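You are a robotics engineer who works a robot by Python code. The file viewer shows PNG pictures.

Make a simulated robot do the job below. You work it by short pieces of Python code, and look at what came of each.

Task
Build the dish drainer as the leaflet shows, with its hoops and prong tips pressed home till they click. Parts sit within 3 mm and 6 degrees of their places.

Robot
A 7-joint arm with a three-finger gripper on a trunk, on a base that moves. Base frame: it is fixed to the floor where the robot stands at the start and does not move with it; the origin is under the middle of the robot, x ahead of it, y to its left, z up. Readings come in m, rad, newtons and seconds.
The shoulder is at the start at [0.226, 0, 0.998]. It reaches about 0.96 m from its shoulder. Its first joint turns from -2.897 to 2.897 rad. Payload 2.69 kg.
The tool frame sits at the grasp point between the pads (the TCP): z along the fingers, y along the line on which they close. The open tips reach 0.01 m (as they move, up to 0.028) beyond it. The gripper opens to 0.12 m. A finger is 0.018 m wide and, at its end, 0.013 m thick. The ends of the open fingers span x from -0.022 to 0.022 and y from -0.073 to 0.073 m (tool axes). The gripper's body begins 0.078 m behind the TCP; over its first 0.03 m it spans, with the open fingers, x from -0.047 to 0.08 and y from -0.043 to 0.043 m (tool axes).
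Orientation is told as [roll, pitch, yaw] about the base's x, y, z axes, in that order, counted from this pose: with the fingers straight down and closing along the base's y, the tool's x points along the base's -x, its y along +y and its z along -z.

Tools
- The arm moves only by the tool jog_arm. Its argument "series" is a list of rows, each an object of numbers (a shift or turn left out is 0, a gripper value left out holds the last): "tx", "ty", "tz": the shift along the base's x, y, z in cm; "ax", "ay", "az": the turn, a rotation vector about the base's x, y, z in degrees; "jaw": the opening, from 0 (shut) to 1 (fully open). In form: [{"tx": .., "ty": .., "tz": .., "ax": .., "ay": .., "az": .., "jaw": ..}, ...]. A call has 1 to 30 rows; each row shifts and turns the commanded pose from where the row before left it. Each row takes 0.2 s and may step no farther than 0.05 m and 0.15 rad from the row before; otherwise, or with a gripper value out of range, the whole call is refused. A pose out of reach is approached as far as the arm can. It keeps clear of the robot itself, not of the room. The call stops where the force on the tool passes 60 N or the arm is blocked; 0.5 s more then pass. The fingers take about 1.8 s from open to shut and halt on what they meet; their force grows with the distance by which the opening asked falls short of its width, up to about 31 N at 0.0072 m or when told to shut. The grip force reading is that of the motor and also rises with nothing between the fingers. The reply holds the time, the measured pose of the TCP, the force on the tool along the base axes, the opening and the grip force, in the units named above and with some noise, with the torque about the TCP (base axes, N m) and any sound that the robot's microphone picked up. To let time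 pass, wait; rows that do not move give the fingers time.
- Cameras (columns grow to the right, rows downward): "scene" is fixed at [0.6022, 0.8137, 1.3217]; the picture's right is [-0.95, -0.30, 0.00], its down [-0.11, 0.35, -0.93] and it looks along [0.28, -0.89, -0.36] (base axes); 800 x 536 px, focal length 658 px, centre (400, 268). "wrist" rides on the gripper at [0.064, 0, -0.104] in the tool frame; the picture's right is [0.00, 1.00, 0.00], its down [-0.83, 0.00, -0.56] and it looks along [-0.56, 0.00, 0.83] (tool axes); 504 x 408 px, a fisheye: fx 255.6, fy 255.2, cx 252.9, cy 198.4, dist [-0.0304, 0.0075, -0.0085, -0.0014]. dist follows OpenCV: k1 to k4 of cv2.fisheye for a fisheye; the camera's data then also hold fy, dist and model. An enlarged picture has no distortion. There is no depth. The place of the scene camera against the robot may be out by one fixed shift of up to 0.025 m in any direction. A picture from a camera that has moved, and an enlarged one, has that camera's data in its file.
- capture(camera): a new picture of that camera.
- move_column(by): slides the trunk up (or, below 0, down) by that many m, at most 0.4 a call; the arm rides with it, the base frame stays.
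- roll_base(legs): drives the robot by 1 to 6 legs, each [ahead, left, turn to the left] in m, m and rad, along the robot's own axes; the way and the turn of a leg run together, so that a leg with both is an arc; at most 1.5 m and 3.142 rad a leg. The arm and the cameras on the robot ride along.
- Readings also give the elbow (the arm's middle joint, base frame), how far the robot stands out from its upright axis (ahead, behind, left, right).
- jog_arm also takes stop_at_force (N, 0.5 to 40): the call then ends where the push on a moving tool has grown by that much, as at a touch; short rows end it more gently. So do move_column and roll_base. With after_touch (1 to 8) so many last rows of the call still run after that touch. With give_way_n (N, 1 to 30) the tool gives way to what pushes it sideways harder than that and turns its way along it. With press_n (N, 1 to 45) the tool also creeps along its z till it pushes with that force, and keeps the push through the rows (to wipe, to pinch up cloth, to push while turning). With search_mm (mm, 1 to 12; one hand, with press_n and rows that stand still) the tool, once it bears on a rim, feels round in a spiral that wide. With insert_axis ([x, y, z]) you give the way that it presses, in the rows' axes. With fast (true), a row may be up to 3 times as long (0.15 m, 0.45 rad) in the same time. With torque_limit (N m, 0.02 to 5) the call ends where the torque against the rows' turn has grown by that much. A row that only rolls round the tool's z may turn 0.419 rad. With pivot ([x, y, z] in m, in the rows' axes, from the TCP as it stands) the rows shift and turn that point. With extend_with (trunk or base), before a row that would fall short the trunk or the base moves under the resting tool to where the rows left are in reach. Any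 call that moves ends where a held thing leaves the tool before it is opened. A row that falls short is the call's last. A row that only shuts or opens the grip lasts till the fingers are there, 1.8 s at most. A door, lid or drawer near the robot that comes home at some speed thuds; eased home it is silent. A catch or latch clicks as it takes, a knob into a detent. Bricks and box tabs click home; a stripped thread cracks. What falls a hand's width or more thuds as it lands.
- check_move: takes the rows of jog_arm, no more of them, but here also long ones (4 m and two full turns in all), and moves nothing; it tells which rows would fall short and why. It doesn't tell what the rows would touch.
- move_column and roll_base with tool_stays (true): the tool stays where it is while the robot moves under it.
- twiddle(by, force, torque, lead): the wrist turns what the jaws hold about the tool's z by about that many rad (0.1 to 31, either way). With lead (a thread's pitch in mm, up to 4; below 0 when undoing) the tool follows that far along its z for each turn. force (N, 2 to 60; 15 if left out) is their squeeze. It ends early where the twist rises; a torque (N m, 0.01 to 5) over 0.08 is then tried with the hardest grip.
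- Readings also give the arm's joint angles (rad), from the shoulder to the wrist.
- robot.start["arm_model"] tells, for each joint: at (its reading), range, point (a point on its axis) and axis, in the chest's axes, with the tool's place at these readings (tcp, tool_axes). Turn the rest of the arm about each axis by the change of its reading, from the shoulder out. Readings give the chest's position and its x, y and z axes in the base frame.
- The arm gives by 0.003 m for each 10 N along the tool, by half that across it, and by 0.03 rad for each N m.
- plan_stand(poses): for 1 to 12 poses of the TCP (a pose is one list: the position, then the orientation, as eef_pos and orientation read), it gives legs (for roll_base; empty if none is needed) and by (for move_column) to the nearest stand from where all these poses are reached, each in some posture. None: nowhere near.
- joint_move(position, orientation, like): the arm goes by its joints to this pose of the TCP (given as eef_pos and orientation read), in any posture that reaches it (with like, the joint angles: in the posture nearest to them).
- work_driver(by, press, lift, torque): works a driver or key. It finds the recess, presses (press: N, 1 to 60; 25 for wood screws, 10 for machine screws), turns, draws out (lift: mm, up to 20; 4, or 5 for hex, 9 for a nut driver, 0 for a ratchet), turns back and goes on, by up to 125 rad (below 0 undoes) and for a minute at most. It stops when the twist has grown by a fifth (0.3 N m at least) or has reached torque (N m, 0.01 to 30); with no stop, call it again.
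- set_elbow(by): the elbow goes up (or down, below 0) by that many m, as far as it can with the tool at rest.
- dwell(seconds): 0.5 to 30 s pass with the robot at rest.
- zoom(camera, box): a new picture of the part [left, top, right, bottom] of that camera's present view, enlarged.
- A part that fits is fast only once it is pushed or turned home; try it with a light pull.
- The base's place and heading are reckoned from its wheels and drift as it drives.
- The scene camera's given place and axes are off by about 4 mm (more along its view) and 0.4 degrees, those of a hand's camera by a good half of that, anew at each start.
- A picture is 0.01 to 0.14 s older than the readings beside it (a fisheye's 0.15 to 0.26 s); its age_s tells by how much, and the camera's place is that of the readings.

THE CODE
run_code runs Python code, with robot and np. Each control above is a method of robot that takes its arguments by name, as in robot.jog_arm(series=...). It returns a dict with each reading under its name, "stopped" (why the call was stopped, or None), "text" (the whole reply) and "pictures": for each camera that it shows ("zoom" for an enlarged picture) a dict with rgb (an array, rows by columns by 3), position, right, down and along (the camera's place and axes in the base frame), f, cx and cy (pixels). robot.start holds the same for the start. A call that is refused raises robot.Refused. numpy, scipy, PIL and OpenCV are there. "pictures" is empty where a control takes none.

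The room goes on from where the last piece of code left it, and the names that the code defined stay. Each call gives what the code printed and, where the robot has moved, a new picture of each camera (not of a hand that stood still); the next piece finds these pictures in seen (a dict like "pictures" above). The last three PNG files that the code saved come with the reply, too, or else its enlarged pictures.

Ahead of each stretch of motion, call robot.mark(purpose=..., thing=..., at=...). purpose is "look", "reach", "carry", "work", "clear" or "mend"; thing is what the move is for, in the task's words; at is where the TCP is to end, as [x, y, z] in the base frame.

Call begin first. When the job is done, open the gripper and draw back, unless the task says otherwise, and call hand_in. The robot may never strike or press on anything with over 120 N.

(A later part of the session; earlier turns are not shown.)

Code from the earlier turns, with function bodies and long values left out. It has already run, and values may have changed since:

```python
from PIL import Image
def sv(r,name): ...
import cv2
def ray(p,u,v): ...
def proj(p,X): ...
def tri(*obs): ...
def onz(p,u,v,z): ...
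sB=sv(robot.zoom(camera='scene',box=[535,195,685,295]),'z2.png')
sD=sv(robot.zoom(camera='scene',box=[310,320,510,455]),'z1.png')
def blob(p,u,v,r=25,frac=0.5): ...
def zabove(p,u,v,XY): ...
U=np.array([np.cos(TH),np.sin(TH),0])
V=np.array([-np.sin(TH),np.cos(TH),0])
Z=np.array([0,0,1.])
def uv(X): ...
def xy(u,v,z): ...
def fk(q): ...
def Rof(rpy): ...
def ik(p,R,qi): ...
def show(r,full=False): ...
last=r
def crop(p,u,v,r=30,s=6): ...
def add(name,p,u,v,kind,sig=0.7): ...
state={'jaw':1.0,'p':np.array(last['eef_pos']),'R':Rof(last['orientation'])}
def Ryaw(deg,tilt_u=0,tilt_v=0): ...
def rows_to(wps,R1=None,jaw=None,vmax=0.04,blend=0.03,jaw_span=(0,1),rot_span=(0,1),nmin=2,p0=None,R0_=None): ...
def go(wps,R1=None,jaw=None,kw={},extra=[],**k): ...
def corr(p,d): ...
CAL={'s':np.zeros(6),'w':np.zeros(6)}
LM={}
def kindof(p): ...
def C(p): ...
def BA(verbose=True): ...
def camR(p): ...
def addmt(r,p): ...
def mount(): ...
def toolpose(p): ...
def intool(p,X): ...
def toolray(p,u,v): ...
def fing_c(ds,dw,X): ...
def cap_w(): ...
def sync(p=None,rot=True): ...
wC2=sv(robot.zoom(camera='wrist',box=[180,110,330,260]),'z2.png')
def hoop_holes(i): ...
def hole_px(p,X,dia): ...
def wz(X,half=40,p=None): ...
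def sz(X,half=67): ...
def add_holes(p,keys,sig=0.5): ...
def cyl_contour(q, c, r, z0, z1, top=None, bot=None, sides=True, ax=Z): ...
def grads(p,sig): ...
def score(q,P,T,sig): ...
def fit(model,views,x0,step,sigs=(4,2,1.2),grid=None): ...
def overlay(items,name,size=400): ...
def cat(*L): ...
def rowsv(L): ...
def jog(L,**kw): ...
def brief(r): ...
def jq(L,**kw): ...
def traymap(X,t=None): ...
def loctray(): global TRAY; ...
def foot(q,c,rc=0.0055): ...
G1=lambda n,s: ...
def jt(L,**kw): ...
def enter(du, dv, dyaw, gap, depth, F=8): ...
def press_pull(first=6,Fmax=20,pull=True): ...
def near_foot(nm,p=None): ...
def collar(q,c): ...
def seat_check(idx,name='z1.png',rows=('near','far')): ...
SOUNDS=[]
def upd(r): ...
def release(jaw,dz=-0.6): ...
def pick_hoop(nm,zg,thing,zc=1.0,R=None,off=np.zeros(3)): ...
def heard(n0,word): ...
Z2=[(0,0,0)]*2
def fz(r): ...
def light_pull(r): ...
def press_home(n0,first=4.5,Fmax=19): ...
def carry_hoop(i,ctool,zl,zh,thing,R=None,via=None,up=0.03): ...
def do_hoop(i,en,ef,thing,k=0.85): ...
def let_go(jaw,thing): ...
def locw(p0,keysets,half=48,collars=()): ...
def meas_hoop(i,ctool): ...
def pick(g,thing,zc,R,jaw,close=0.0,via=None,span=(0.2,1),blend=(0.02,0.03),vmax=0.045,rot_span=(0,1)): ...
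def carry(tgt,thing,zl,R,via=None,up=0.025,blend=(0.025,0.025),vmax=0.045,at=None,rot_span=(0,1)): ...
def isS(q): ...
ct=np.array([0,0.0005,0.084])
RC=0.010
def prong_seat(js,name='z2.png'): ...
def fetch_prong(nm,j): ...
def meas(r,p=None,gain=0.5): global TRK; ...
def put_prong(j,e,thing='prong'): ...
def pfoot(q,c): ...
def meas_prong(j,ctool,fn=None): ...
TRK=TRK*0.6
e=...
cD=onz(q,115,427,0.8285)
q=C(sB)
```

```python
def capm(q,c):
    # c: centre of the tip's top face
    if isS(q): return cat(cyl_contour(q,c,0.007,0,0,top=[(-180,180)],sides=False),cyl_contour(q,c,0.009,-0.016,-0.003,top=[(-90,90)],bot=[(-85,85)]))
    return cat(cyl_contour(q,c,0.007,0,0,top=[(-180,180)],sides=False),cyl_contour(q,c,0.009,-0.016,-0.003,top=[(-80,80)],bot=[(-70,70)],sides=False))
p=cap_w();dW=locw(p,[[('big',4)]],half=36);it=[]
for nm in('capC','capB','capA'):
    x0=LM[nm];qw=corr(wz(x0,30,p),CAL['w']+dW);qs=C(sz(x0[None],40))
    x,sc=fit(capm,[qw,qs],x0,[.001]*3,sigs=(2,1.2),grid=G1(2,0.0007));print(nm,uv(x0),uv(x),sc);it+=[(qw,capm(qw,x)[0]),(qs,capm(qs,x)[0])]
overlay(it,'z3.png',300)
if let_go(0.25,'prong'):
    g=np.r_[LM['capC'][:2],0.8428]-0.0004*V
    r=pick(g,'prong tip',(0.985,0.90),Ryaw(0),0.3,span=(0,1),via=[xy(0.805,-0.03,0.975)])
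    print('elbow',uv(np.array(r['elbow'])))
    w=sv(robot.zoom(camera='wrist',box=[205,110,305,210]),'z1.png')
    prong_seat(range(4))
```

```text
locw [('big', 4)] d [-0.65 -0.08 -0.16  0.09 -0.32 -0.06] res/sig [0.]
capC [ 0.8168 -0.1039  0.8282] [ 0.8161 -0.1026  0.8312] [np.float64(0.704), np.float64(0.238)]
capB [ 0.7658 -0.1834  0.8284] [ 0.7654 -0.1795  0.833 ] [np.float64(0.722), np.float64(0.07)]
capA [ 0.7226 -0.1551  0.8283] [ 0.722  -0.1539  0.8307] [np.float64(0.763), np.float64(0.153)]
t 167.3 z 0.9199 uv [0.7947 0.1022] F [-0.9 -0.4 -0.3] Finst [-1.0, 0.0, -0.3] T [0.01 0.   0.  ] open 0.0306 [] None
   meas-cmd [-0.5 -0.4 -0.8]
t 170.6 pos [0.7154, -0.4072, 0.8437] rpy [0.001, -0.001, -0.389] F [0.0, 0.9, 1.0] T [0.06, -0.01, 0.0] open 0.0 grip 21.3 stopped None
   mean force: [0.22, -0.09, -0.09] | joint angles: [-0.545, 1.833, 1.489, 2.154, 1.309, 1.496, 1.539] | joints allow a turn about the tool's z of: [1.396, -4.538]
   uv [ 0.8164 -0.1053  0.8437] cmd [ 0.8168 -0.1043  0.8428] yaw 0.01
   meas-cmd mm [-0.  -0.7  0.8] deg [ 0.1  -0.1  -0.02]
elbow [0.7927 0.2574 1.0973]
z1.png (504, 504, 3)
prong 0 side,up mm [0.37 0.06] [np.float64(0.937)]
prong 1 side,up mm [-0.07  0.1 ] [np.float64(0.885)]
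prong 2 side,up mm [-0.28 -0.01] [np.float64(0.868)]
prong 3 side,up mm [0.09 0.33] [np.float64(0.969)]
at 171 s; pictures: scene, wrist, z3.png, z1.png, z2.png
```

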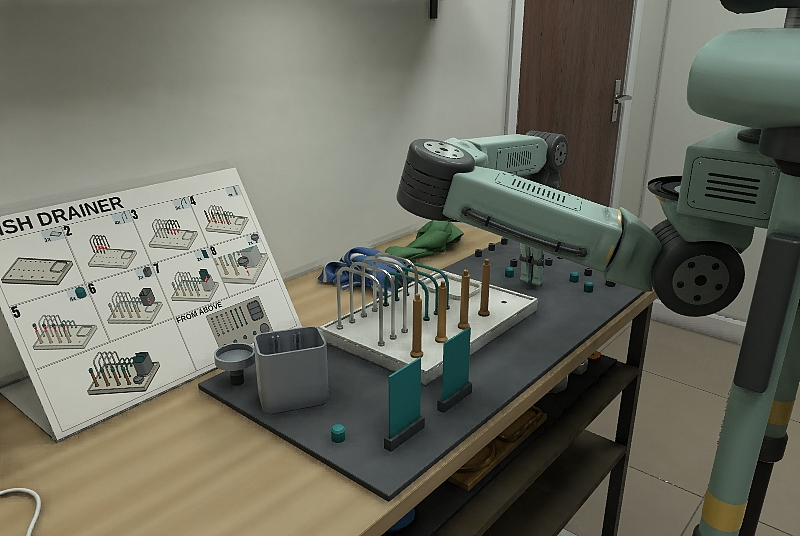

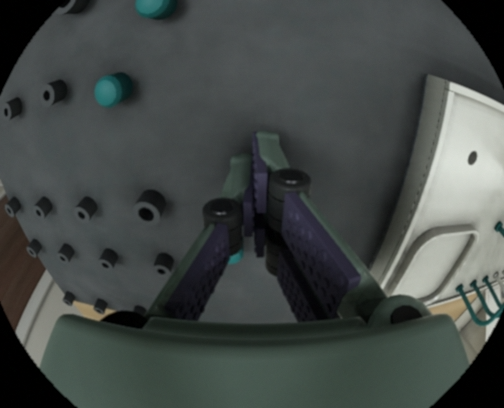

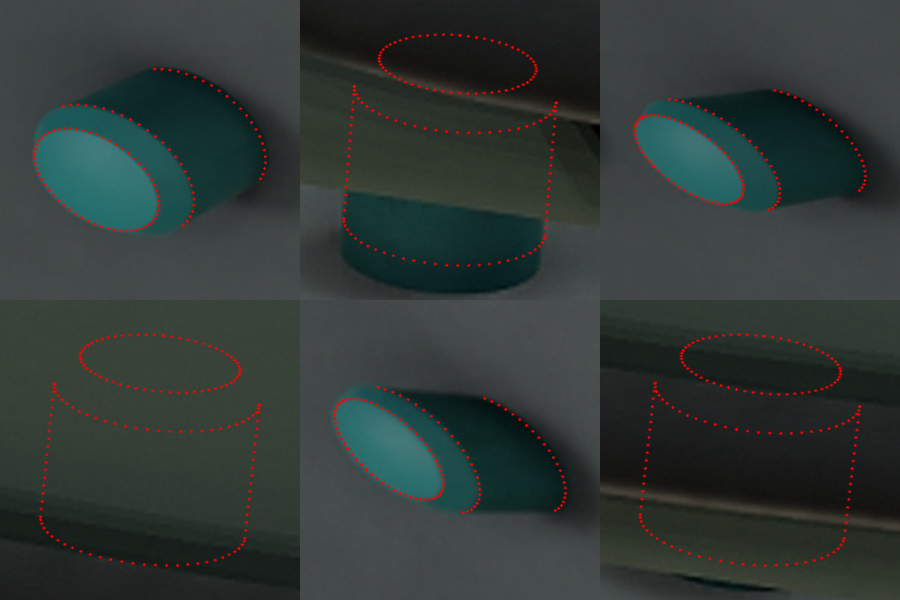

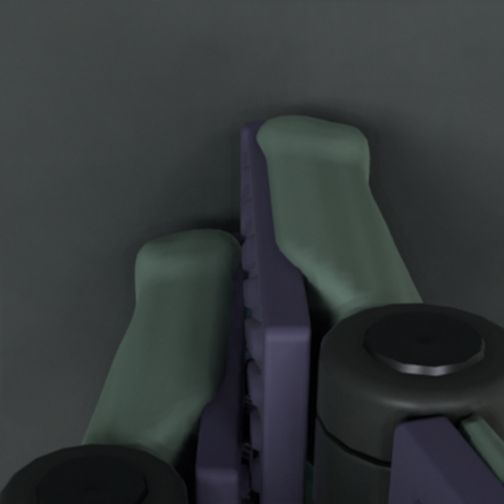

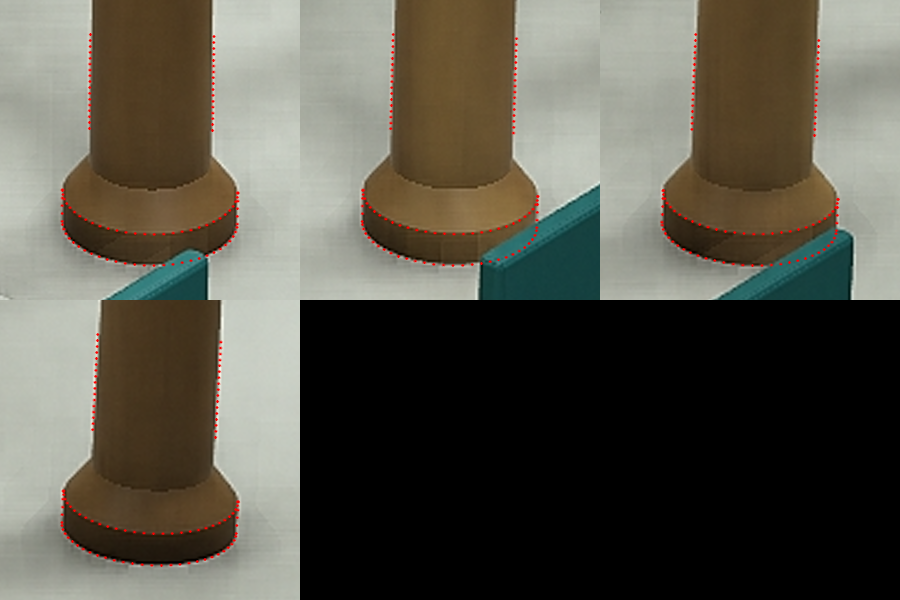

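```python
s=sv(robot.zoom(camera='scene',box=[490,240,600,310]),'z2.png');print({k:s[k] for k in('f','cx','cy')})
s2=sv(robot.zoom(camera='scene',box=[500,250,555,295]),'z1.png')
w=sv(robot.zoom(camera='wrist',box=[195,215,280,300]),'z3.png')
print(SOUNDS[-3:])
```

```text
z2.png (536, 800, 3)
{'f': 4784.4, 'cx': -654.5, 'cy': 217.1}
z1.png (536, 800, 3)
z3.png (504, 504, 3)
[(95.6, 'heard: snap'), (107.5, 'heard: snap'), (119.0, 'heard: snap')]
at 171 s; pictures: z2.png, z1.png, z3.png
```

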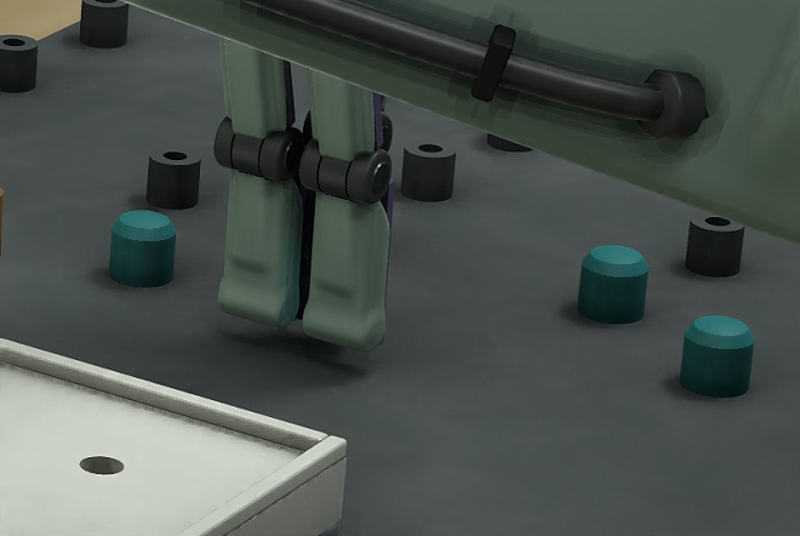

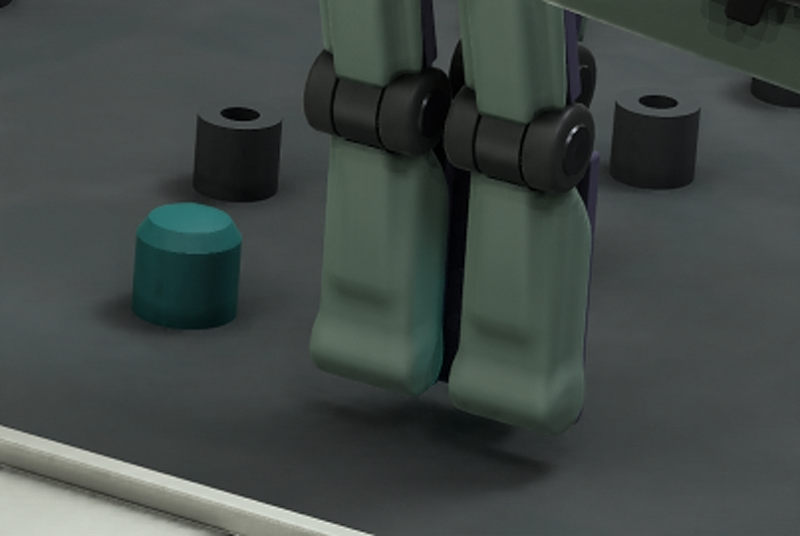

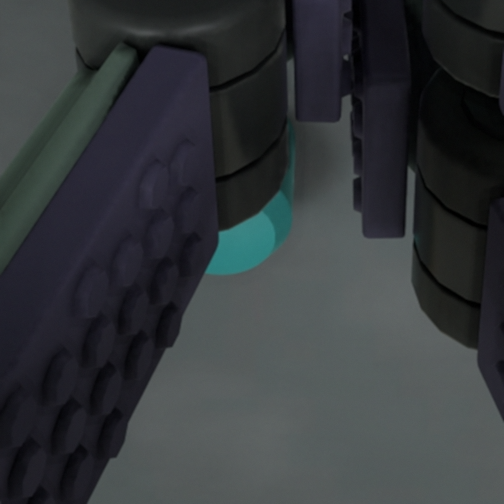

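```python
q=C(s)
T=xy(0.8166,-0.105,0.8436)
for nm,px,du,dv in [('near finger low outer',(340,344),-0.013,0.009),('near finger corner',(372,351),-0.021,0.006),('far finger low outer',(250,320),0.013,0.009),('knuckle face',(378,177),-0.0235,0.012)]:
    X=zabove(q,*px,T+du*U+dv*V);print(nm,uv(X),'tool z',round(T[2]-X[2],4))
it=[];CAPS={}
for nm,px in(('capC',(143,220)),('capB',(615,255)),('capA',(720,326))):
    x0=onz(q,*px,0.8285)
    y,sc=fit(lambda q,y:capm(q,np.r_[y,0.8285]),[q],x0[:2],[.001]*2,sigs=(2,1.2));x=np.r_[y,0.8285];print(nm,uv(x),sc);it.append((q,capm(q,x)[0]));CAPS[nm]=x
p=cap_w()
for nm in('capB','capA'):
    qw=C(wz(CAPS[nm],30,p))
    x,sc=fit(capm,[qw,q],CAPS[nm],[.001]*3,sigs=(3,2,1.2),grid=G1(2,0.0007));print(nm,'both',uv(x),sc);it.append((qw,capm(qw,x)[0]))
overlay(it,'z1.png',300)
print(uv(toolpose(p)[0]))
```

```text
near finger low outer [ 0.803  -0.0963  0.8204] tool z 0.0232
near finger corner [ 0.795  -0.0993  0.8195] tool z 0.0241
far finger low outer [ 0.8301 -0.0957  0.8202] tool z 0.0234
knuckle face [ 0.7942 -0.0924  0.8716] tool z -0.028
capC [ 0.8798 -0.1226  0.8285] [np.float64(0.746)]
capB [ 0.7664 -0.1835  0.8285] [np.float64(0.754)]
capA [ 0.7223 -0.1548  0.8285] [np.float64(0.746)]
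capB both [ 0.7674 -0.1819  0.8287] [np.float64(0.636), np.float64(0.348)]
capA both [ 0.7233 -0.1532  0.8286] [np.float64(0.566), np.float64(0.353)]
[ 0.8172 -0.1046  0.8434]
at 171 s; pictures: z1.png
```

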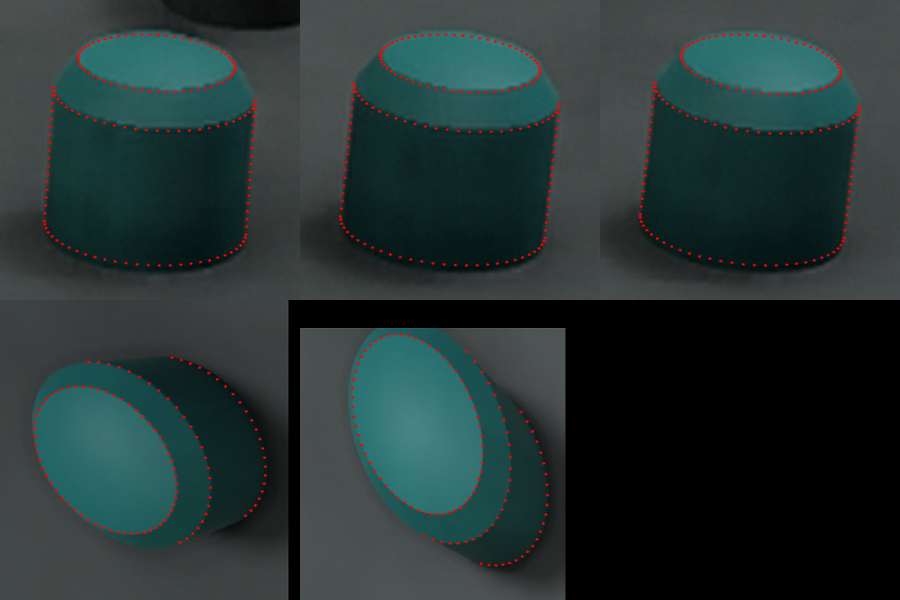

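```python
g=np.r_[CAPS['capC'][:2],0.8395]-0.0005*U+0.0002*V
robot.mark(purpose='mend',thing='prong tip',at=list(g))
p0=state['p']
r=go([np.r_[p0[:2],0.868],np.r_[g[:2],0.868],np.r_[g[:2],0.846]],Ryaw(0),0.25,blend=[0.012,0.01],vmax=0.025)
r=jt([(0,0,-1.6)]*4+Z2,stop_at_force=4);meas(r)
def cap_in_hand(ztop,name='z1.png',x0=(0,0),fitz=False):
    p=cap_w();t,R=toolpose(p);w=C(robot.zoom(camera='wrist',box=[210,120,300,210])['pictures']['zoom'])
    fn=lambda q,y:cat(cyl_contour(q,t+R@np.r_[y,ztop],0.007,0,0,top=[(-180,180)],sides=False),cyl_contour(q,t+R@np.r_[y,ztop],0.009,-0.017,-0.003,top=[(-60,60)],bot=[(-50,50)],sides=False))
    y,sc=fit(fn,[w],x0,[.001]*2,sigs=(3,2,1.2),grid=[(a*.0006,b*.0006) for a in range(-5,6) for b in range(-5,6)])
    im=w['rgb'].copy()
    for a,b in proj(w,fn(w,y)[0]): cv2.circle(im,(int(a),int(b)),1,(255,0,0),-1)
    Image.fromarray(im).save(name);print('cap in tool',y,sc);return y
y=cap_in_hand(state['p'][2]-0.8288)
s=sv(robot.zoom(camera='scene',box=[480,240,550,295]),'z2.png')
```

```text
t 172.4 pos [0.7665, -0.4477, 0.8463] rpy [0.001, -0.001, -0.389] F [-0.2, 0.3, -0.6] T [0.02, 0.0, 0.0] open 0.03 grip 0.1 stopped None
   joint angles: [-0.464, 1.813, 1.529, 1.934, 1.33, 1.525, 1.681] | joints allow a turn about the tool's z of: [1.222, -4.712]
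   uv [ 0.8791 -0.1234  0.8463] cmd [ 0.8793 -0.1224  0.846 ] yaw 0.01
t 173.8 z 0.8396 uv [ 0.8799 -0.1225] F [ 0.3 -0.1 -0.1] Finst [-0.1, -0.1, 0.2] T [-0.04  0.01  0.  ] open 0.03 [] None
   meas-cmd mm [0.3 0.4 0.1] deg [ 0.   -0.13 -0.08]
cap in tool [-0.0001  0.0009] [np.float64(0.696)]
z2.png (536, 800, 3)
at 174 s; pictures: scene, wrist, z1.png, z2.png
```

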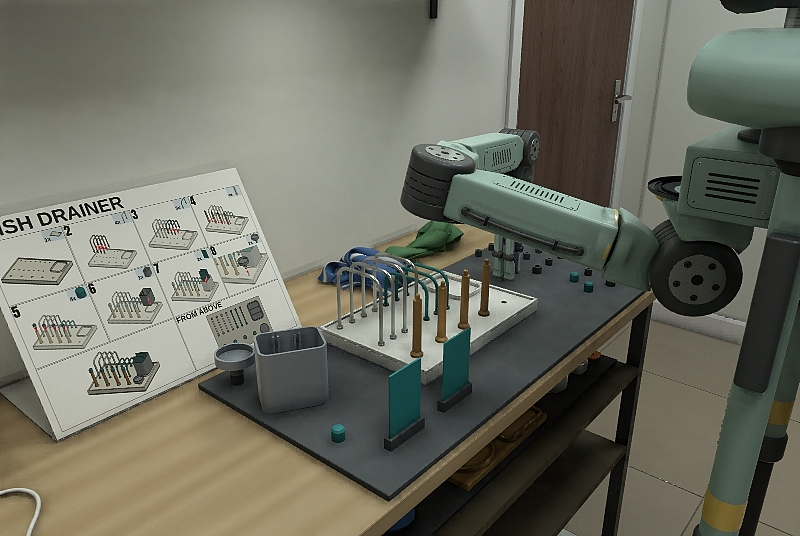

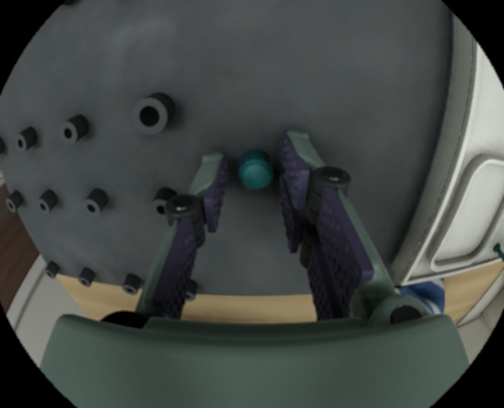

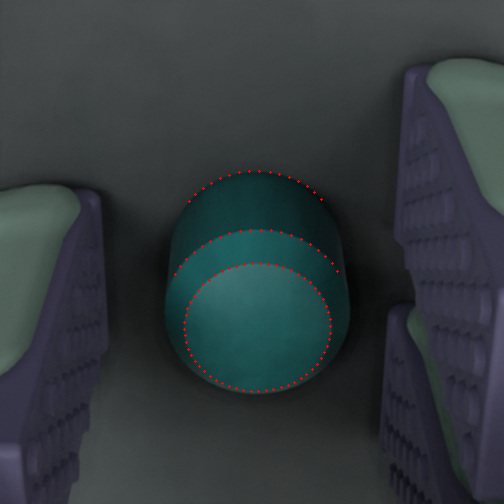

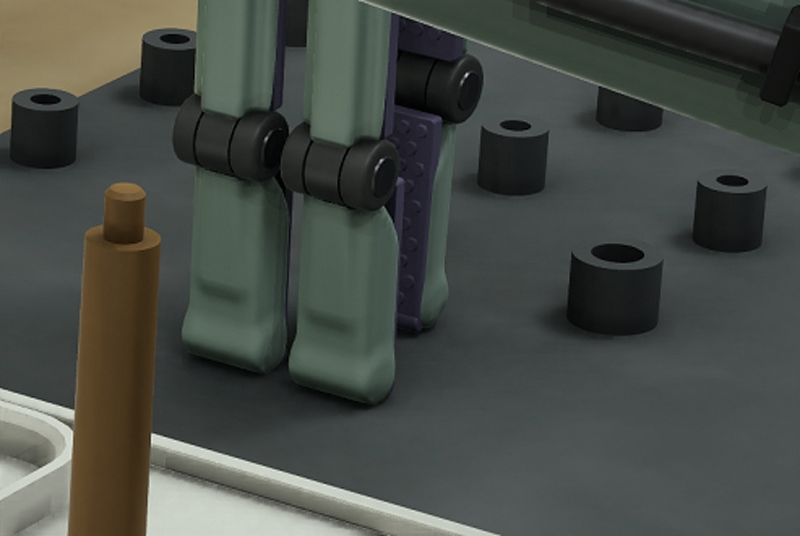

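```python
r=jt([(0,0.3,-0.3,None,0.0205/0.12),(0,0,0,None,0.017/0.12),(0,0,0,None,0.013/0.12),(0,0,0),(0,0,0)]);print(r['opening'],r['grasp_force'])
y=cap_in_hand(state['p'][2]-0.8288)
s=sv(robot.zoom(camera='scene',box=[480,240,550,295]),'z2.png')
```

```text
t 175.4 z 0.8392 uv [ 0.881  -0.1228] F [-0.1  0.2  0. ] Finst [-0.2, 0.3, -0.4] T [ 0.02  0.03 -0.05] open 0.0167 [] None
0.0167 13.9
cap in tool [-0.0008  0.0005] [np.float64(0.633)]
z2.png (536, 800, 3)
at 175 s; pictures: scene, wrist, z1.png, z2.png
```

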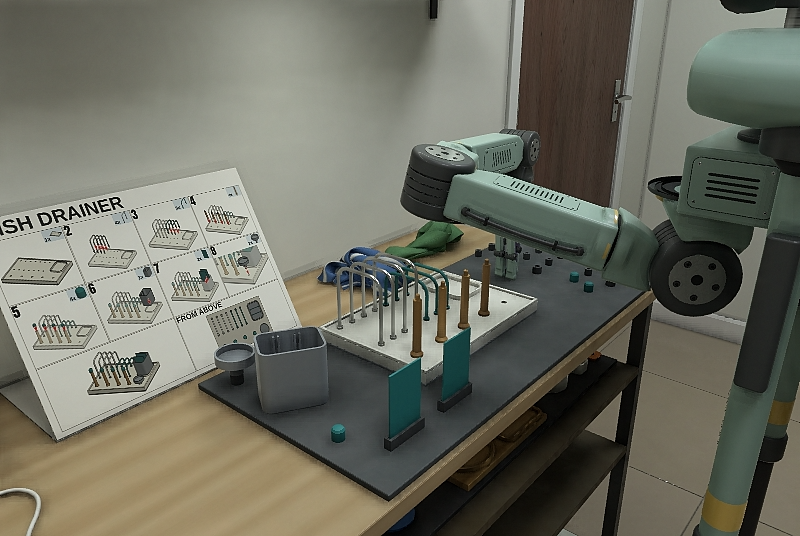

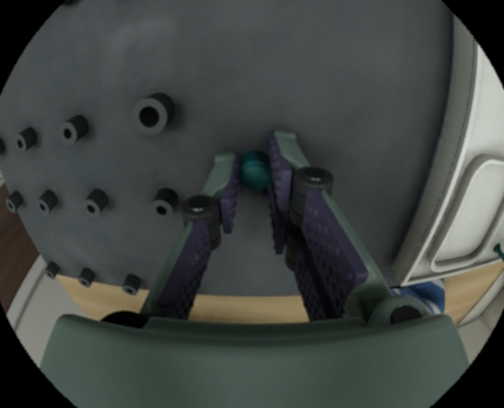

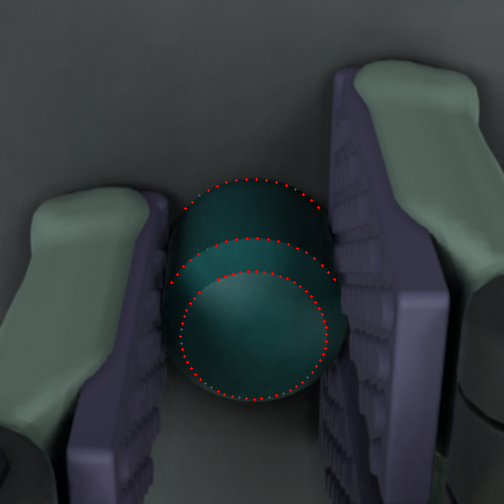

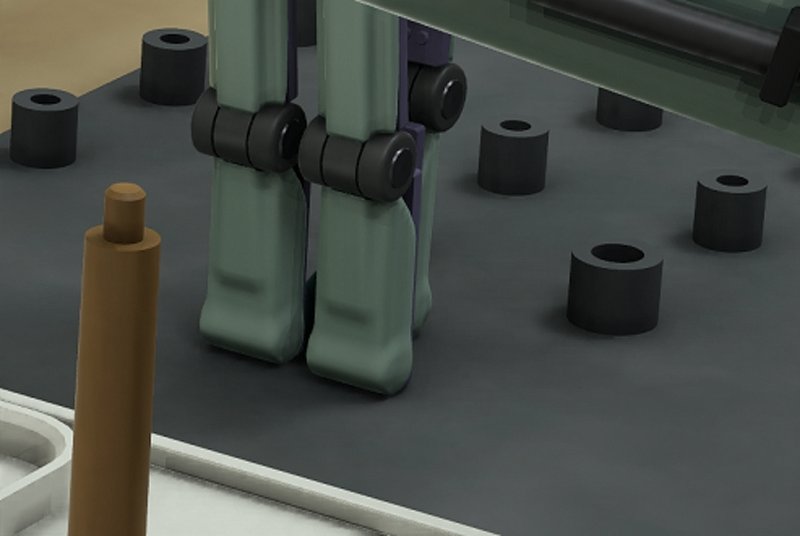

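```python
ZS=0.9345
def studm(q,c,full=True):
    # c: centre of the stud's top
    if isS(q): return cat(cyl_contour(q,c,0.0035,-0.007,-0.0015),cyl_contour(q,c,0.0026,0,0,top=[(-180,180)],sides=False),cyl_contour(q,c,0.0069,-0.03,-0.008,top=[(-130,130)]))
    return cat(cyl_contour(q,c,0.0069,-0.03,-0.008,top=[(-80,80)]))
STUD={};it=[]
for j in range(4):
    x0=np.r_[LM['big',j][:2],ZS];q=C(sz(x0[None]-0.01*Z));e1=np.cross(Z,x0-q['position']);e1/=np.linalg.norm(e1)
    y,sc=fit(lambda q,y:studm(q,x0+y[0]*e1+y[1]*Z),[q],[0,0],[.001]*2,sigs=(2,1.2),grid=[(a*.0005,b*.0005) for a in range(-5,6) for b in range(-4,5)])
    print(j,'side,up',np.round(y*1000,2),sc);STUD[j]=x0+y[0]*e1;it.append((q,studm(q,x0+y[0]*e1+y[1]*Z)[0]))
overlay(it,'z2.png',300)
cc=np.array([-0.0008,0.0005,0.0105])
tgt=STUD[1]-Ryaw(0)@cc;tgt[2]=ZS+0.0275+0.0045
r=carry(tgt,'prong tip',0.985,Ryaw(0),via=[xy(0.80,0.06,0.99)],up=0.022,blend=(0.05,0.018),at=tgt-0.012*Z)
sv({'pictures':{'zoom':sz(STUD[1][None],45)}},'z3.png')
w=sv(robot.zoom(camera='wrist',box=[210,100,300,200]),'z1.png')
```

```text
0 side,up [ 0.37 -1.01] [np.float64(0.701)]
1 side,up [0.   0.37] [np.float64(0.723)]
2 side,up [-0.29 -0.05] [np.float64(0.634)]
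3 side,up [0.11 0.29] [np.float64(0.56)]
t 178.7 pos [0.82, -0.0911, 0.9654] rpy [0.001, -0.001, -0.391] F [-0.1, -0.1, -0.1] T [0.03, -0.01, 0.01] open 0.0167 grip 13.6 stopped None
   mean force: [-0.05, 0.52, -0.1] | joint angles: [-1.539, 1.838, 1.1, 2.189, 1.073, 1.775, 2.386] | joints allow a turn about the tool's z of: [0.698, -0.524]
   uv [0.7932 0.2269 0.9654] cmd [0.794  0.2276 0.9665] yaw -0.1
   meas-cmd mm [-0.5  0.2 -1.2] deg [ 0.1  -0.08 -0.09]
z3.png (536, 800, 3)
z1.png (504, 504, 3)
at 179 s; pictures: scene, wrist, z2.png, z3.png, z1.png
```

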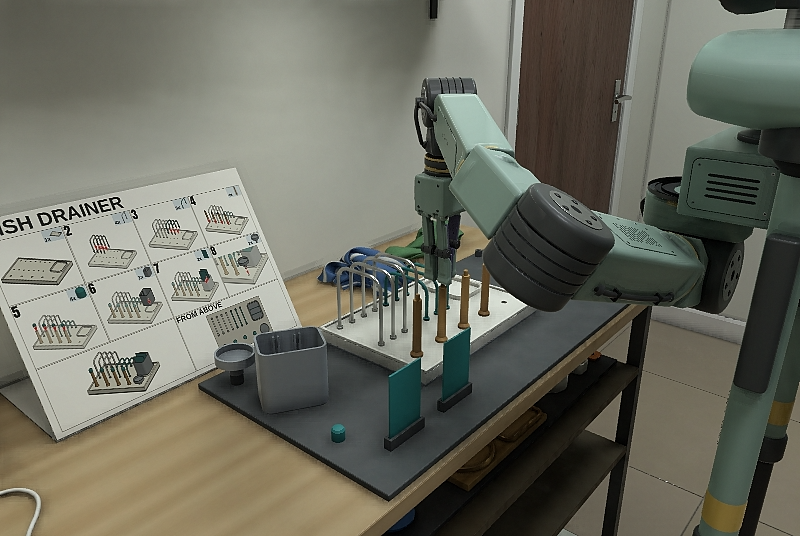

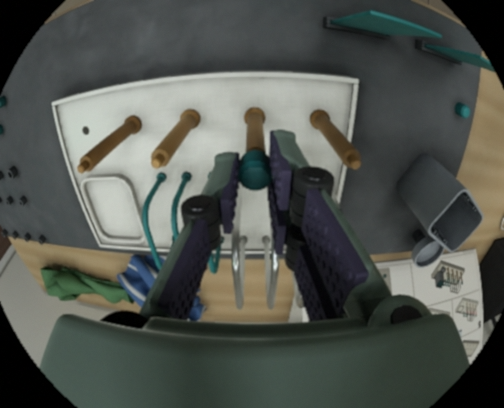

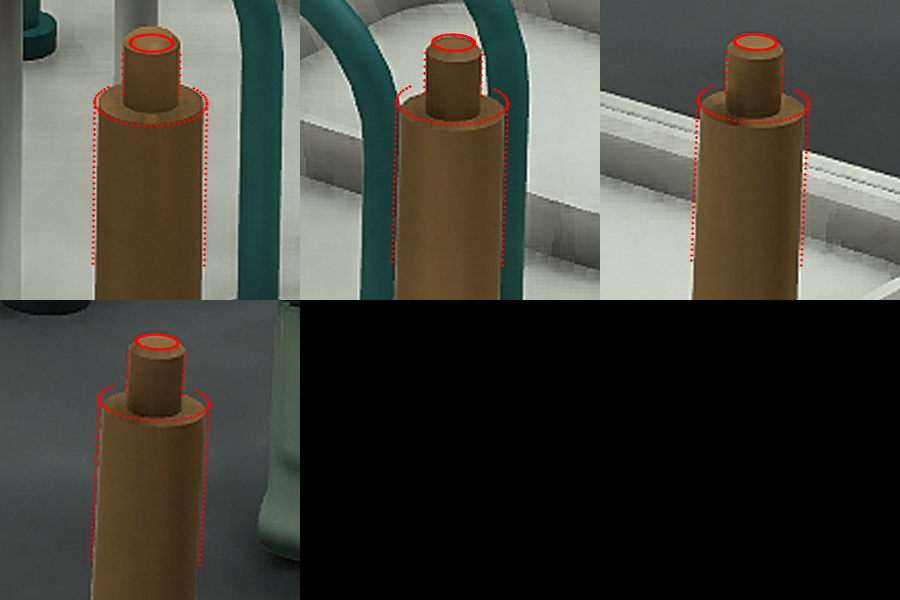

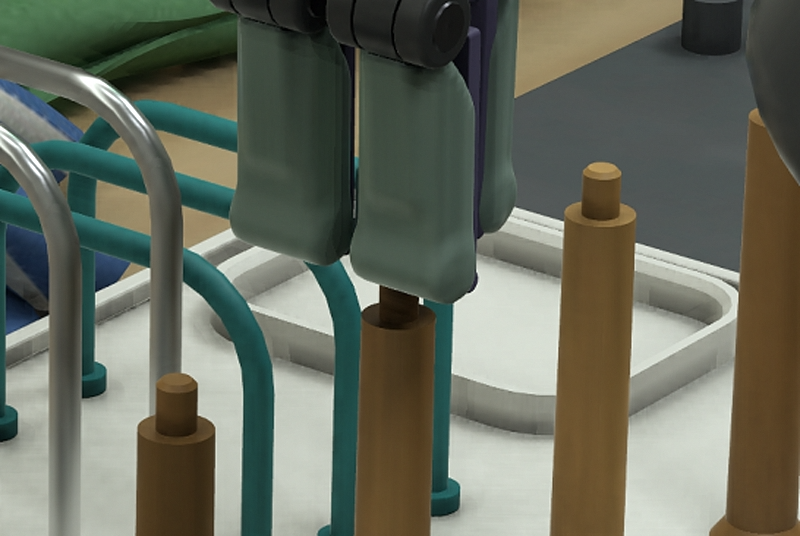

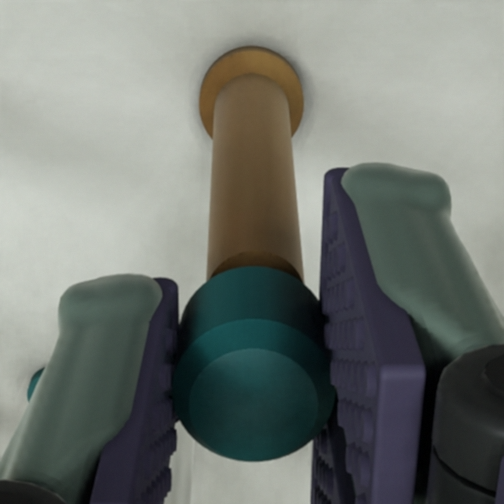

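```python
ZSH=ZS-0.009
def meas_cap(j,zc=0.0105):
    p=cap_w();t,R=toolpose(p)
    zt=(t[2]+last['eef_pos'][2]+state['p'][2])/3
    w=C(robot.zoom(camera='wrist',box=[205,95,305,195])['pictures']['zoom']);w['position']=w['position']+(zt-t[2])*Z;t=np.r_[t[:2],zt]
    fc=lambda q,y:cat(cyl_contour(q,t+R@np.r_[y,zc],0.007,0,0,top=[(-180,180)],sides=False,ax=-R[:,2]),cyl_contour(q,t+R@np.r_[y,zc],0.009,-0.017,-0.003,top=[(-60,60)],bot=[(-50,50)],sides=False,ax=-R[:,2]))
    y,s1=fit(fc,[w],[0,0],[.001]*2,sigs=(3,2,1.2),grid=[(a*.0006,b*.0006) for a in range(-5,6) for b in range(-5,6)])
    cb=t+R@np.r_[y,zc+0.017]
    fp=lambda q,x:cyl_contour(q,np.r_[x,ZSH],0.0065,-0.02,0,top=[(-55,55)]*3)
    x,s2=fit(fp,[w],STUD[j][:2],[.001]*2,sigs=(2,1.2),grid=[(a*.0004,b*.0004) for a in range(-6,7) for b in range(-6,7)])
    fb=lambda q,x:cyl_contour(q,np.r_[x,ZT2+0.004],0.01,-0.004,0,top=[(-120,120)],bot=[(-60,60)],sides=False)
    xb,s3=fit(fb,[w],STUD[j][:2],[.001]*2,sigs=(2,1.2),grid=[(a*.0004,b*.0004) for a in range(-6,7) for b in range(-6,7)])
    im=w['rgb'].copy()
    for P in(fc(w,y)[0],fp(w,x)[0],fb(w,xb)[0]):
        for a,b in proj(w,P): cv2.circle(im,(int(a*4),int(b*4)),3,(255,0,0),-1,cv2.LINE_AA,2)
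    Image.fromarray(cv2.resize(im,(800,800),interpolation=cv2.INTER_CUBIC)).save('z1.png')
    e=uv(cb-np.r_[x,ZS])*1000
    print('cap in tool',y,s1,'| shoulder',np.round(uv(np.r_[x,ZS]-STUD[j])*1000,2),s2,'base',np.round(uv(np.r_[xb,ZS]-STUD[j])*1000,2),s3,'| err',e.round(2));return e
ZT2=LM['big',0][2]
e=meas_cap(1)
```

```text
cap in tool [-0.0008  0.0005] [np.float64(0.7)] | shoulder [0.37 1.62 0.  ] [np.float64(0.786)] base [0.3  1.61 0.  ] [np.float64(0.811)] | err [-0.63 -0.46  3.64]
at 179 s; pictures: z1.png
```

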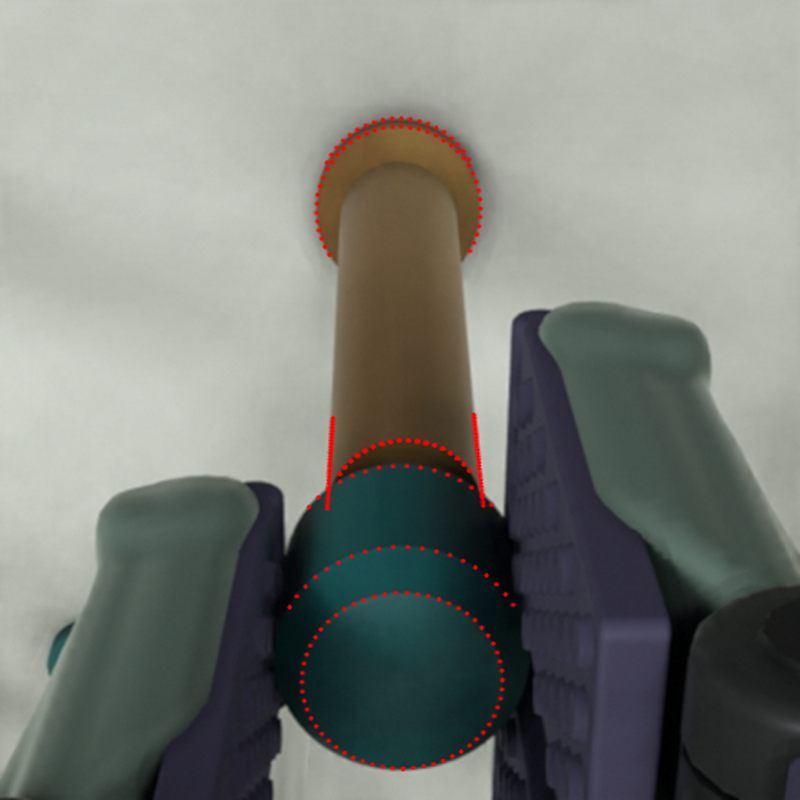

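```python
def put_cap(j,e):
    n0=len(SOUNDS);c=-(e-0.4*TRK)
    robot.mark(purpose='work',thing='prong tip',at=list(state['p']-Z*(e[2]+9)/1000))
    tot=e[2]+7.5;n=int(np.ceil((tot-2)/1.8))
    r=jt([(c[0]*.7,c[1]*.7,-0.8),(c[0]*.3,c[1]*.3,-1.2)]+[(0,0,-(tot-2)/n)]*n,stop_at_force=7)
    if r['stopped'] and not heard(n0,'snap'): return False
    r=jt([(0,0,-1.3 if not heard(n0,'snap') else -0.7)]*3+Z2)
    if not heard(n0,'snap') and fz(r)<9: r=jt([(0,0,-1.0)]*2+Z2)
    return heard(n0,'snap')
ok=put_cap(1,e);print(ok)
sv({'pictures':{'zoom':sz(STUD[1][None],45)}},'z3.png')
w=sv(robot.zoom(camera='wrist',box=[210,100,300,200]),'z1.png')
```

```text
t 180.6 z 0.9553 uv [0.7944 0.2276] F [-0.2 -0.4  0.5] Finst [-0.3, -0.3, 0.5] T [0.05 0.01 0.01] open 0.0167 [] None
   >>> 181.7 heard: snap
t 181.7 z 0.9529 uv [0.7952 0.2274] F [0.  0.2 3.4] Finst [0.0, 0.7, 3.9] T [-0.03 -0.   -0.03] open 0.0167 ['heard: snap'] None
True
z3.png (536, 800, 3)
z1.png (504, 504, 3)
at 182 s; pictures: scene, wrist, z3.png, z1.png
```

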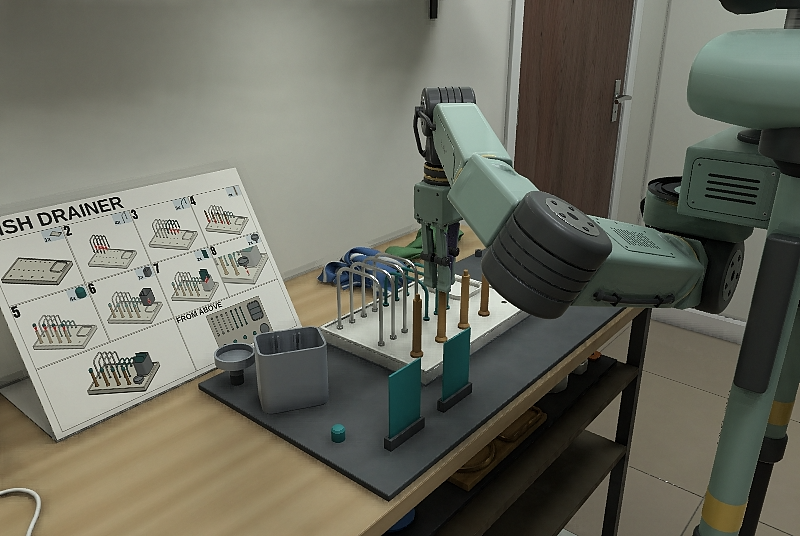

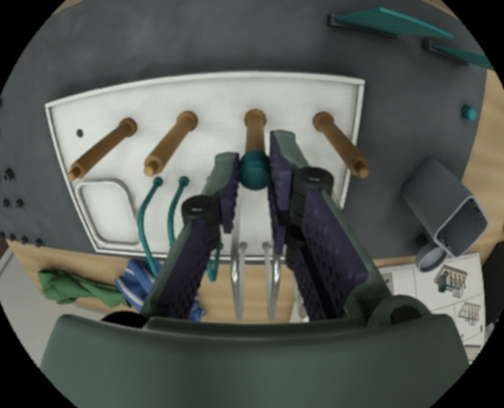

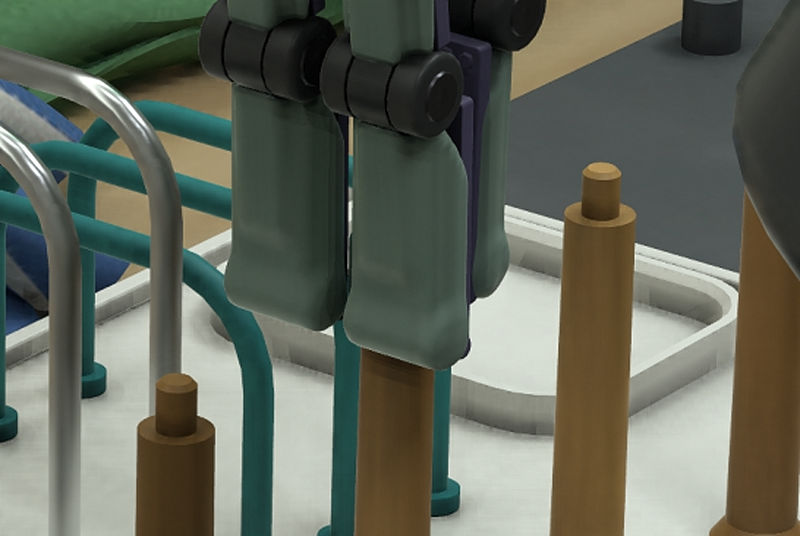

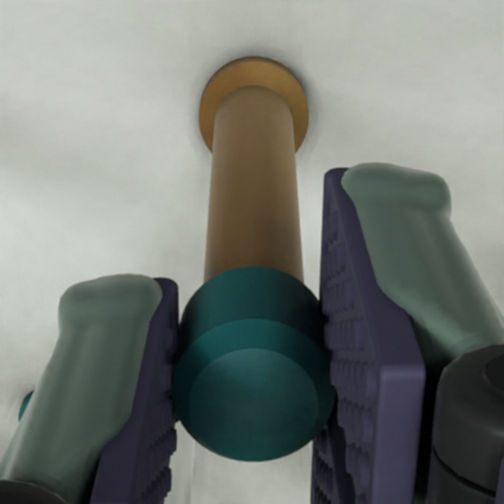

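```python
def grab_cap(X,zc,via,R=None,blend=(0.02,0.03),rot_span=(0,1)):
    R=Ryaw(0) if R is None else R
    g=np.r_[X[:2],0.8398]
    r=pick(g,'prong tip',zc,R,0.25,close=None,via=via,span=(0,1),blend=blend,rot_span=rot_span)
    if r is None: return
    zt=(toolpose(cap_w())[0][2]+r['eef_pos'][2]+state['p'][2])/3
    y=cap_in_hand(zt-0.8288,'z3.png')
    d=R@np.r_[y-[-0.0005,0.0004],0]*1000;d=uv(d)
    if np.abs(d).max()>4: print('too far',d);return
    d[:2]=np.where(np.abs(d[:2])>0.7,d[:2]*0.8,0);dz=float(np.clip((0.8393-zt)*1000,-1.5,0.5))
    r=jt([(d[0],d[1],dz,None,0.0215/0.12),(0,0,0,None,0.0175/0.12),(0,0,0,None,0.013/0.12),(0,0,0)]);print(r['opening'],r['grasp_force'])
    zt=(toolpose(cap_w())[0][2]+r['eef_pos'][2]+state['p'][2])/3
    y=cap_in_hand(zt-0.8288,'z3.png')
    if not 0.0145<r['opening']<0.0185: print('bad grip');return
    return np.r_[y,zt-0.8288]
def cap_seat(js,name='z2.png'):
    it=[]
    for j in js:
        x0=np.r_[STUD[j][:2],ZSH+0.017];q=C(sz(x0[None]));e1=np.cross(Z,x0-q['position']);e1/=np.linalg.norm(e1)
        fn=lambda q,c:cat(cyl_contour(q,c,0.007,0,0,top=[(-180,180)],sides=False),cyl_contour(q,c,0.009,-0.017,-0.003,top=[(-90,90)],bot=[(-85,85)]))
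        y,sc=fit(lambda q,y:fn(q,x0+y[0]*e1+y[1]*Z),[q],[0,0],[.001]*2,sigs=(2,1.2),grid=[(a*.0005,b*.0005) for a in range(-5,6) for b in range(-3,9)])
        print('tip',j,'side,up mm',np.round(y*1000,2),sc);it.append((q,fn(q,x0+y[0]*e1+y[1]*Z)[0]))
    overlay(it,name,300)
def bring_cap(j,cc,via,R=None,rot_span=(0,1)):
    R=Ryaw(0) if R is None else R
    tgt=STUD[j]-R@cc;tgt[2]=ZS+cc[2]+0.017+0.0045
    r=carry(tgt,'prong tip',via[0][2]-0.03,R,via=via,up=0.022,blend=(0.06,0.018),at=tgt-0.0135*Z,rot_span=rot_span)
    if r: return meas_cap(j,cc[2])
if let_go(0.25,'prong tip'):
    cc=grab_cap(CAPS['capB'],(0.99,0.90),[xy(0.78,0.0,0.985)])
    cap_seat([1])
    if cc is not None: e=bring_cap(2,cc,[xy(0.785,0.03,0.99)])
```

```text
t 182.5 z 0.9512 uv [0.7947 0.2266] F [ 0.  -0.1  1. ] Finst [-0.1, 0.2, 0.1] T [-0.01 -0.   -0.02] open 0.0305 [] None
   meas-cmd [ 0.6 -1.2 -0. ]
t 185.8 pos [0.6364, -0.4595, 0.8401] rpy [-0.001, -0.001, -0.389] F [-0.7, -0.2, 1.3] T [-0.01, -0.01, 0.02] open 0.0305 grip 0.0 stopped None
   mean force: [0.0, 0.27, -0.29] | joint angles: [-0.295, 1.824, 1.499, 2.129, 1.319, 1.497, 1.316] | joints allow a turn about the tool's z of: [1.745, -4.363]
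   uv [ 0.7632 -0.1836  0.8401] cmd [ 0.7664 -0.1835  0.8398] yaw 0.01
   meas-cmd mm [-2.3 -0.4 -0.1] deg [-0.02 -0.07 -0.03]
cap in tool [-0.001   0.0007] [np.float64(0.685)]
t 187.4 z 0.8394 uv [ 0.7653 -0.1838] F [-0.3 -0.1 -0.1] Finst [-0.6, 0.7, -0.5] T [ 0.   -0.01 -0.02] open 0.0164 [] None
0.0164 11.6
cap in tool [-0.001   0.0006] [np.float64(0.615)]
tip 1 side,up mm [-0.02  0.39] [np.float64(0.741)]
t 190.6 pos [0.7972, -0.1485, 0.9671] rpy [-0.001, -0.003, -0.389] F [-0.2, 0.3, -0.2] T [0.01, 0.01, 0.01] open 0.0164 grip 11.7 stopped None
   mean force: [-0.22, -0.08, -0.3] | joint angles: [-1.389, 1.845, 1.072, 2.234, 1.042, 1.766, 2.182] | joints allow a turn about the tool's z of: [0.873, -0.524]
   uv [0.7939 0.1651 0.9671] cmd [0.7939 0.1654 0.9668] yaw 0.01
   meas-cmd mm [ 0.3 -0.2  0.3] deg [ 0.02 -0.21 -0.  ]
cap in tool [-0.0011  0.0005] [np.float64(0.719)] | shoulder [-0.08  1.2   0.  ] [np.float64(0.71)] base [-0.06  1.21  0.  ] [np.float64(0.792)] | err [ 0.96 -1.29  4.72]
at 191 s; pictures: scene, wrist, z3.png, z2.png, z1.png
```

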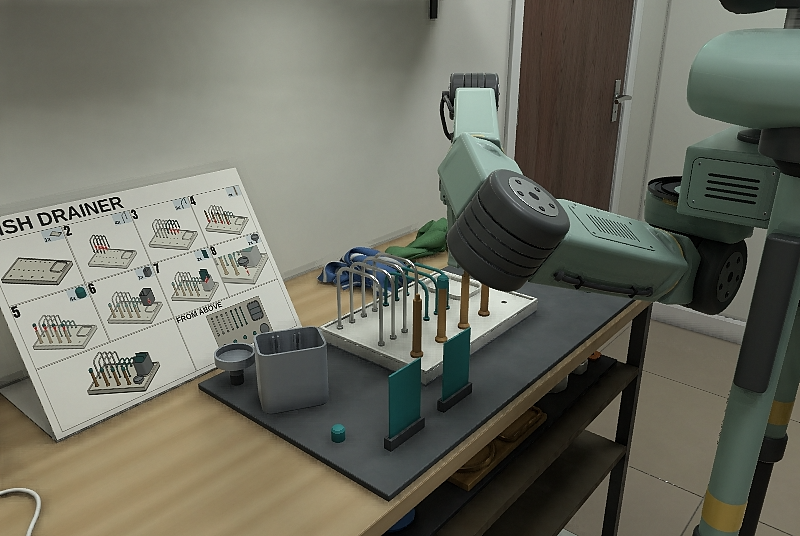

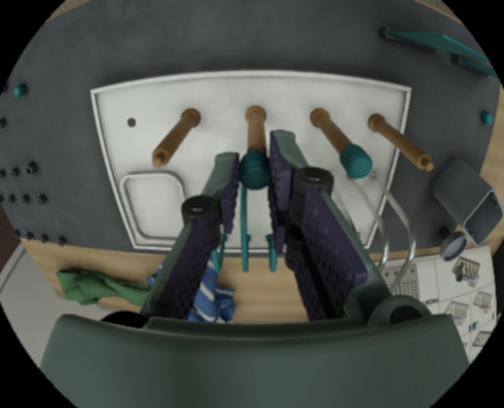

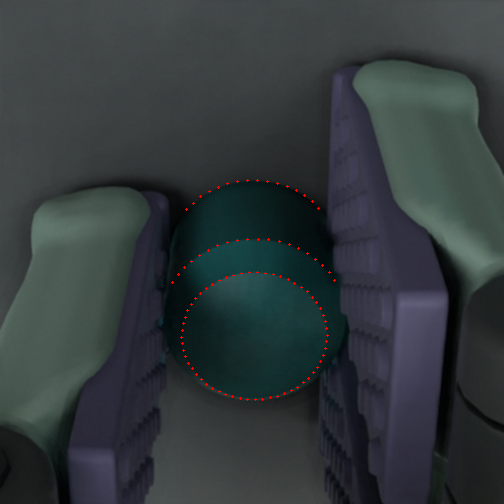

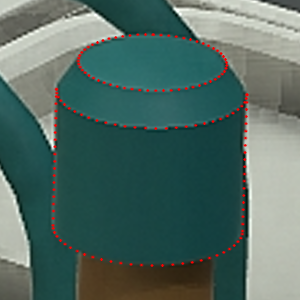

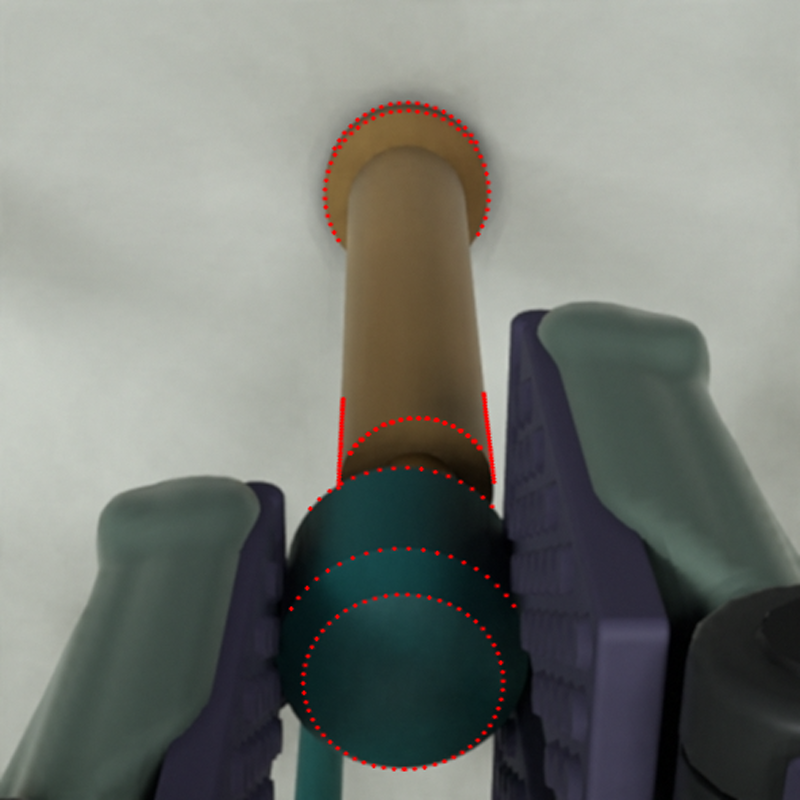

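```python
ok=put_cap(2,e);print(ok)
if ok and let_go(0.25,'prong tip'):
    cc=grab_cap(CAPS['capA'],(0.99,0.90),[xy(0.76,0.0,0.985)])
    cap_seat([1,2])
    if cc is not None: e=bring_cap(3,cc,[xy(0.77,0.0,0.985)])
```

```text
t 192.5 z 0.9572 uv [0.794  0.1676] F [ 1.  -0.4  0.7] Finst [0.8, -0.8, 0.7] T [-0.01 -0.02  0.03] open 0.0164 [] None
   >>> 193.6 heard: snap
t 193.6 z 0.955 uv [0.7938 0.1663] F [-0.  0.  8.] Finst [-0.3, 0.1, 8.4] T [-0.01  0.06  0.03] open 0.0164 ['heard: snap'] None
True
t 194.5 z 0.9515 uv [0.7939 0.166 ] F [ 0.1  0.2 -0.4] Finst [0.2, 0.1, -0.4] T [ 0.   -0.01 -0.02] open 0.0301 [] None
   meas-cmd [ 0.2 -0.8  0.2]
t 197.4 pos [0.6105, -0.4172, 0.8391] rpy [-0.001, 0.002, -0.389] F [0.0, -0.5, 1.8] T [-0.01, 0.02, 0.02] open 0.0301 grip 0.1 stopped None
   mean force: [0.3, -0.25, 0.72] | joint angles: [-0.368, 1.859, 1.475, 2.292, 1.29, 1.45, 1.229] | joints allow a turn about the tool's z of: [1.745, -4.363]
   uv [ 0.7231 -0.1543  0.8391] cmd [ 0.7223 -0.1548  0.8398] yaw 0.01
   meas-cmd mm [ 0.9  1.1 -0.8] deg [-0.05  0.08 -0.02]
cap in tool [ 0.001  -0.0008] [np.float64(0.692)]
t 198.5 z 0.8381 uv [ 0.7232 -0.1543] F [-0.4  0.   0.2] Finst [-0.3, -0.8, 0.5] T [0.01 0.04 0.  ] open 0.0166 [] None
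0.0166 13.3
cap in tool [-0.0005  0.0004] [np.float64(0.659)]
tip 1 side,up mm [0.07 0.42] [np.float64(0.787)]
tip 2 side,up mm [0.2  0.21] [np.float64(0.787)]
t 201.2 pos [0.7761, -0.2054, 0.9669] rpy [-0.001, 0.0, -0.389] F [-0.1, -0.2, 0.7] T [0.0, -0.01, -0.03] open 0.0166 grip 13.8 stopped None
   mean force: [-0.02, -0.37, -0.45] | joint angles: [-1.223, 1.871, 1.079, 2.244, 1.023, 1.738, 2.004] | joints allow a turn about the tool's z of: [1.047, -0.698]
   uv [0.796  0.1045 0.9669] cmd [0.7951 0.1037 0.9662] yaw 0.01
   meas-cmd mm [1.1 0.6 0.3] deg [-0.06  0.01 -0.03]
cap in tool [-0.0006  0.0004] [np.float64(0.739)] | shoulder [ 3.03 -0.4   0.  ] [np.float64(0.675)] base [ 0.24 -0.58  0.  ] [np.float64(0.81)] | err [-1.69  0.74  4.74]
at 201 s; pictures: scene, wrist, z3.png, z2.png, z1.png
```

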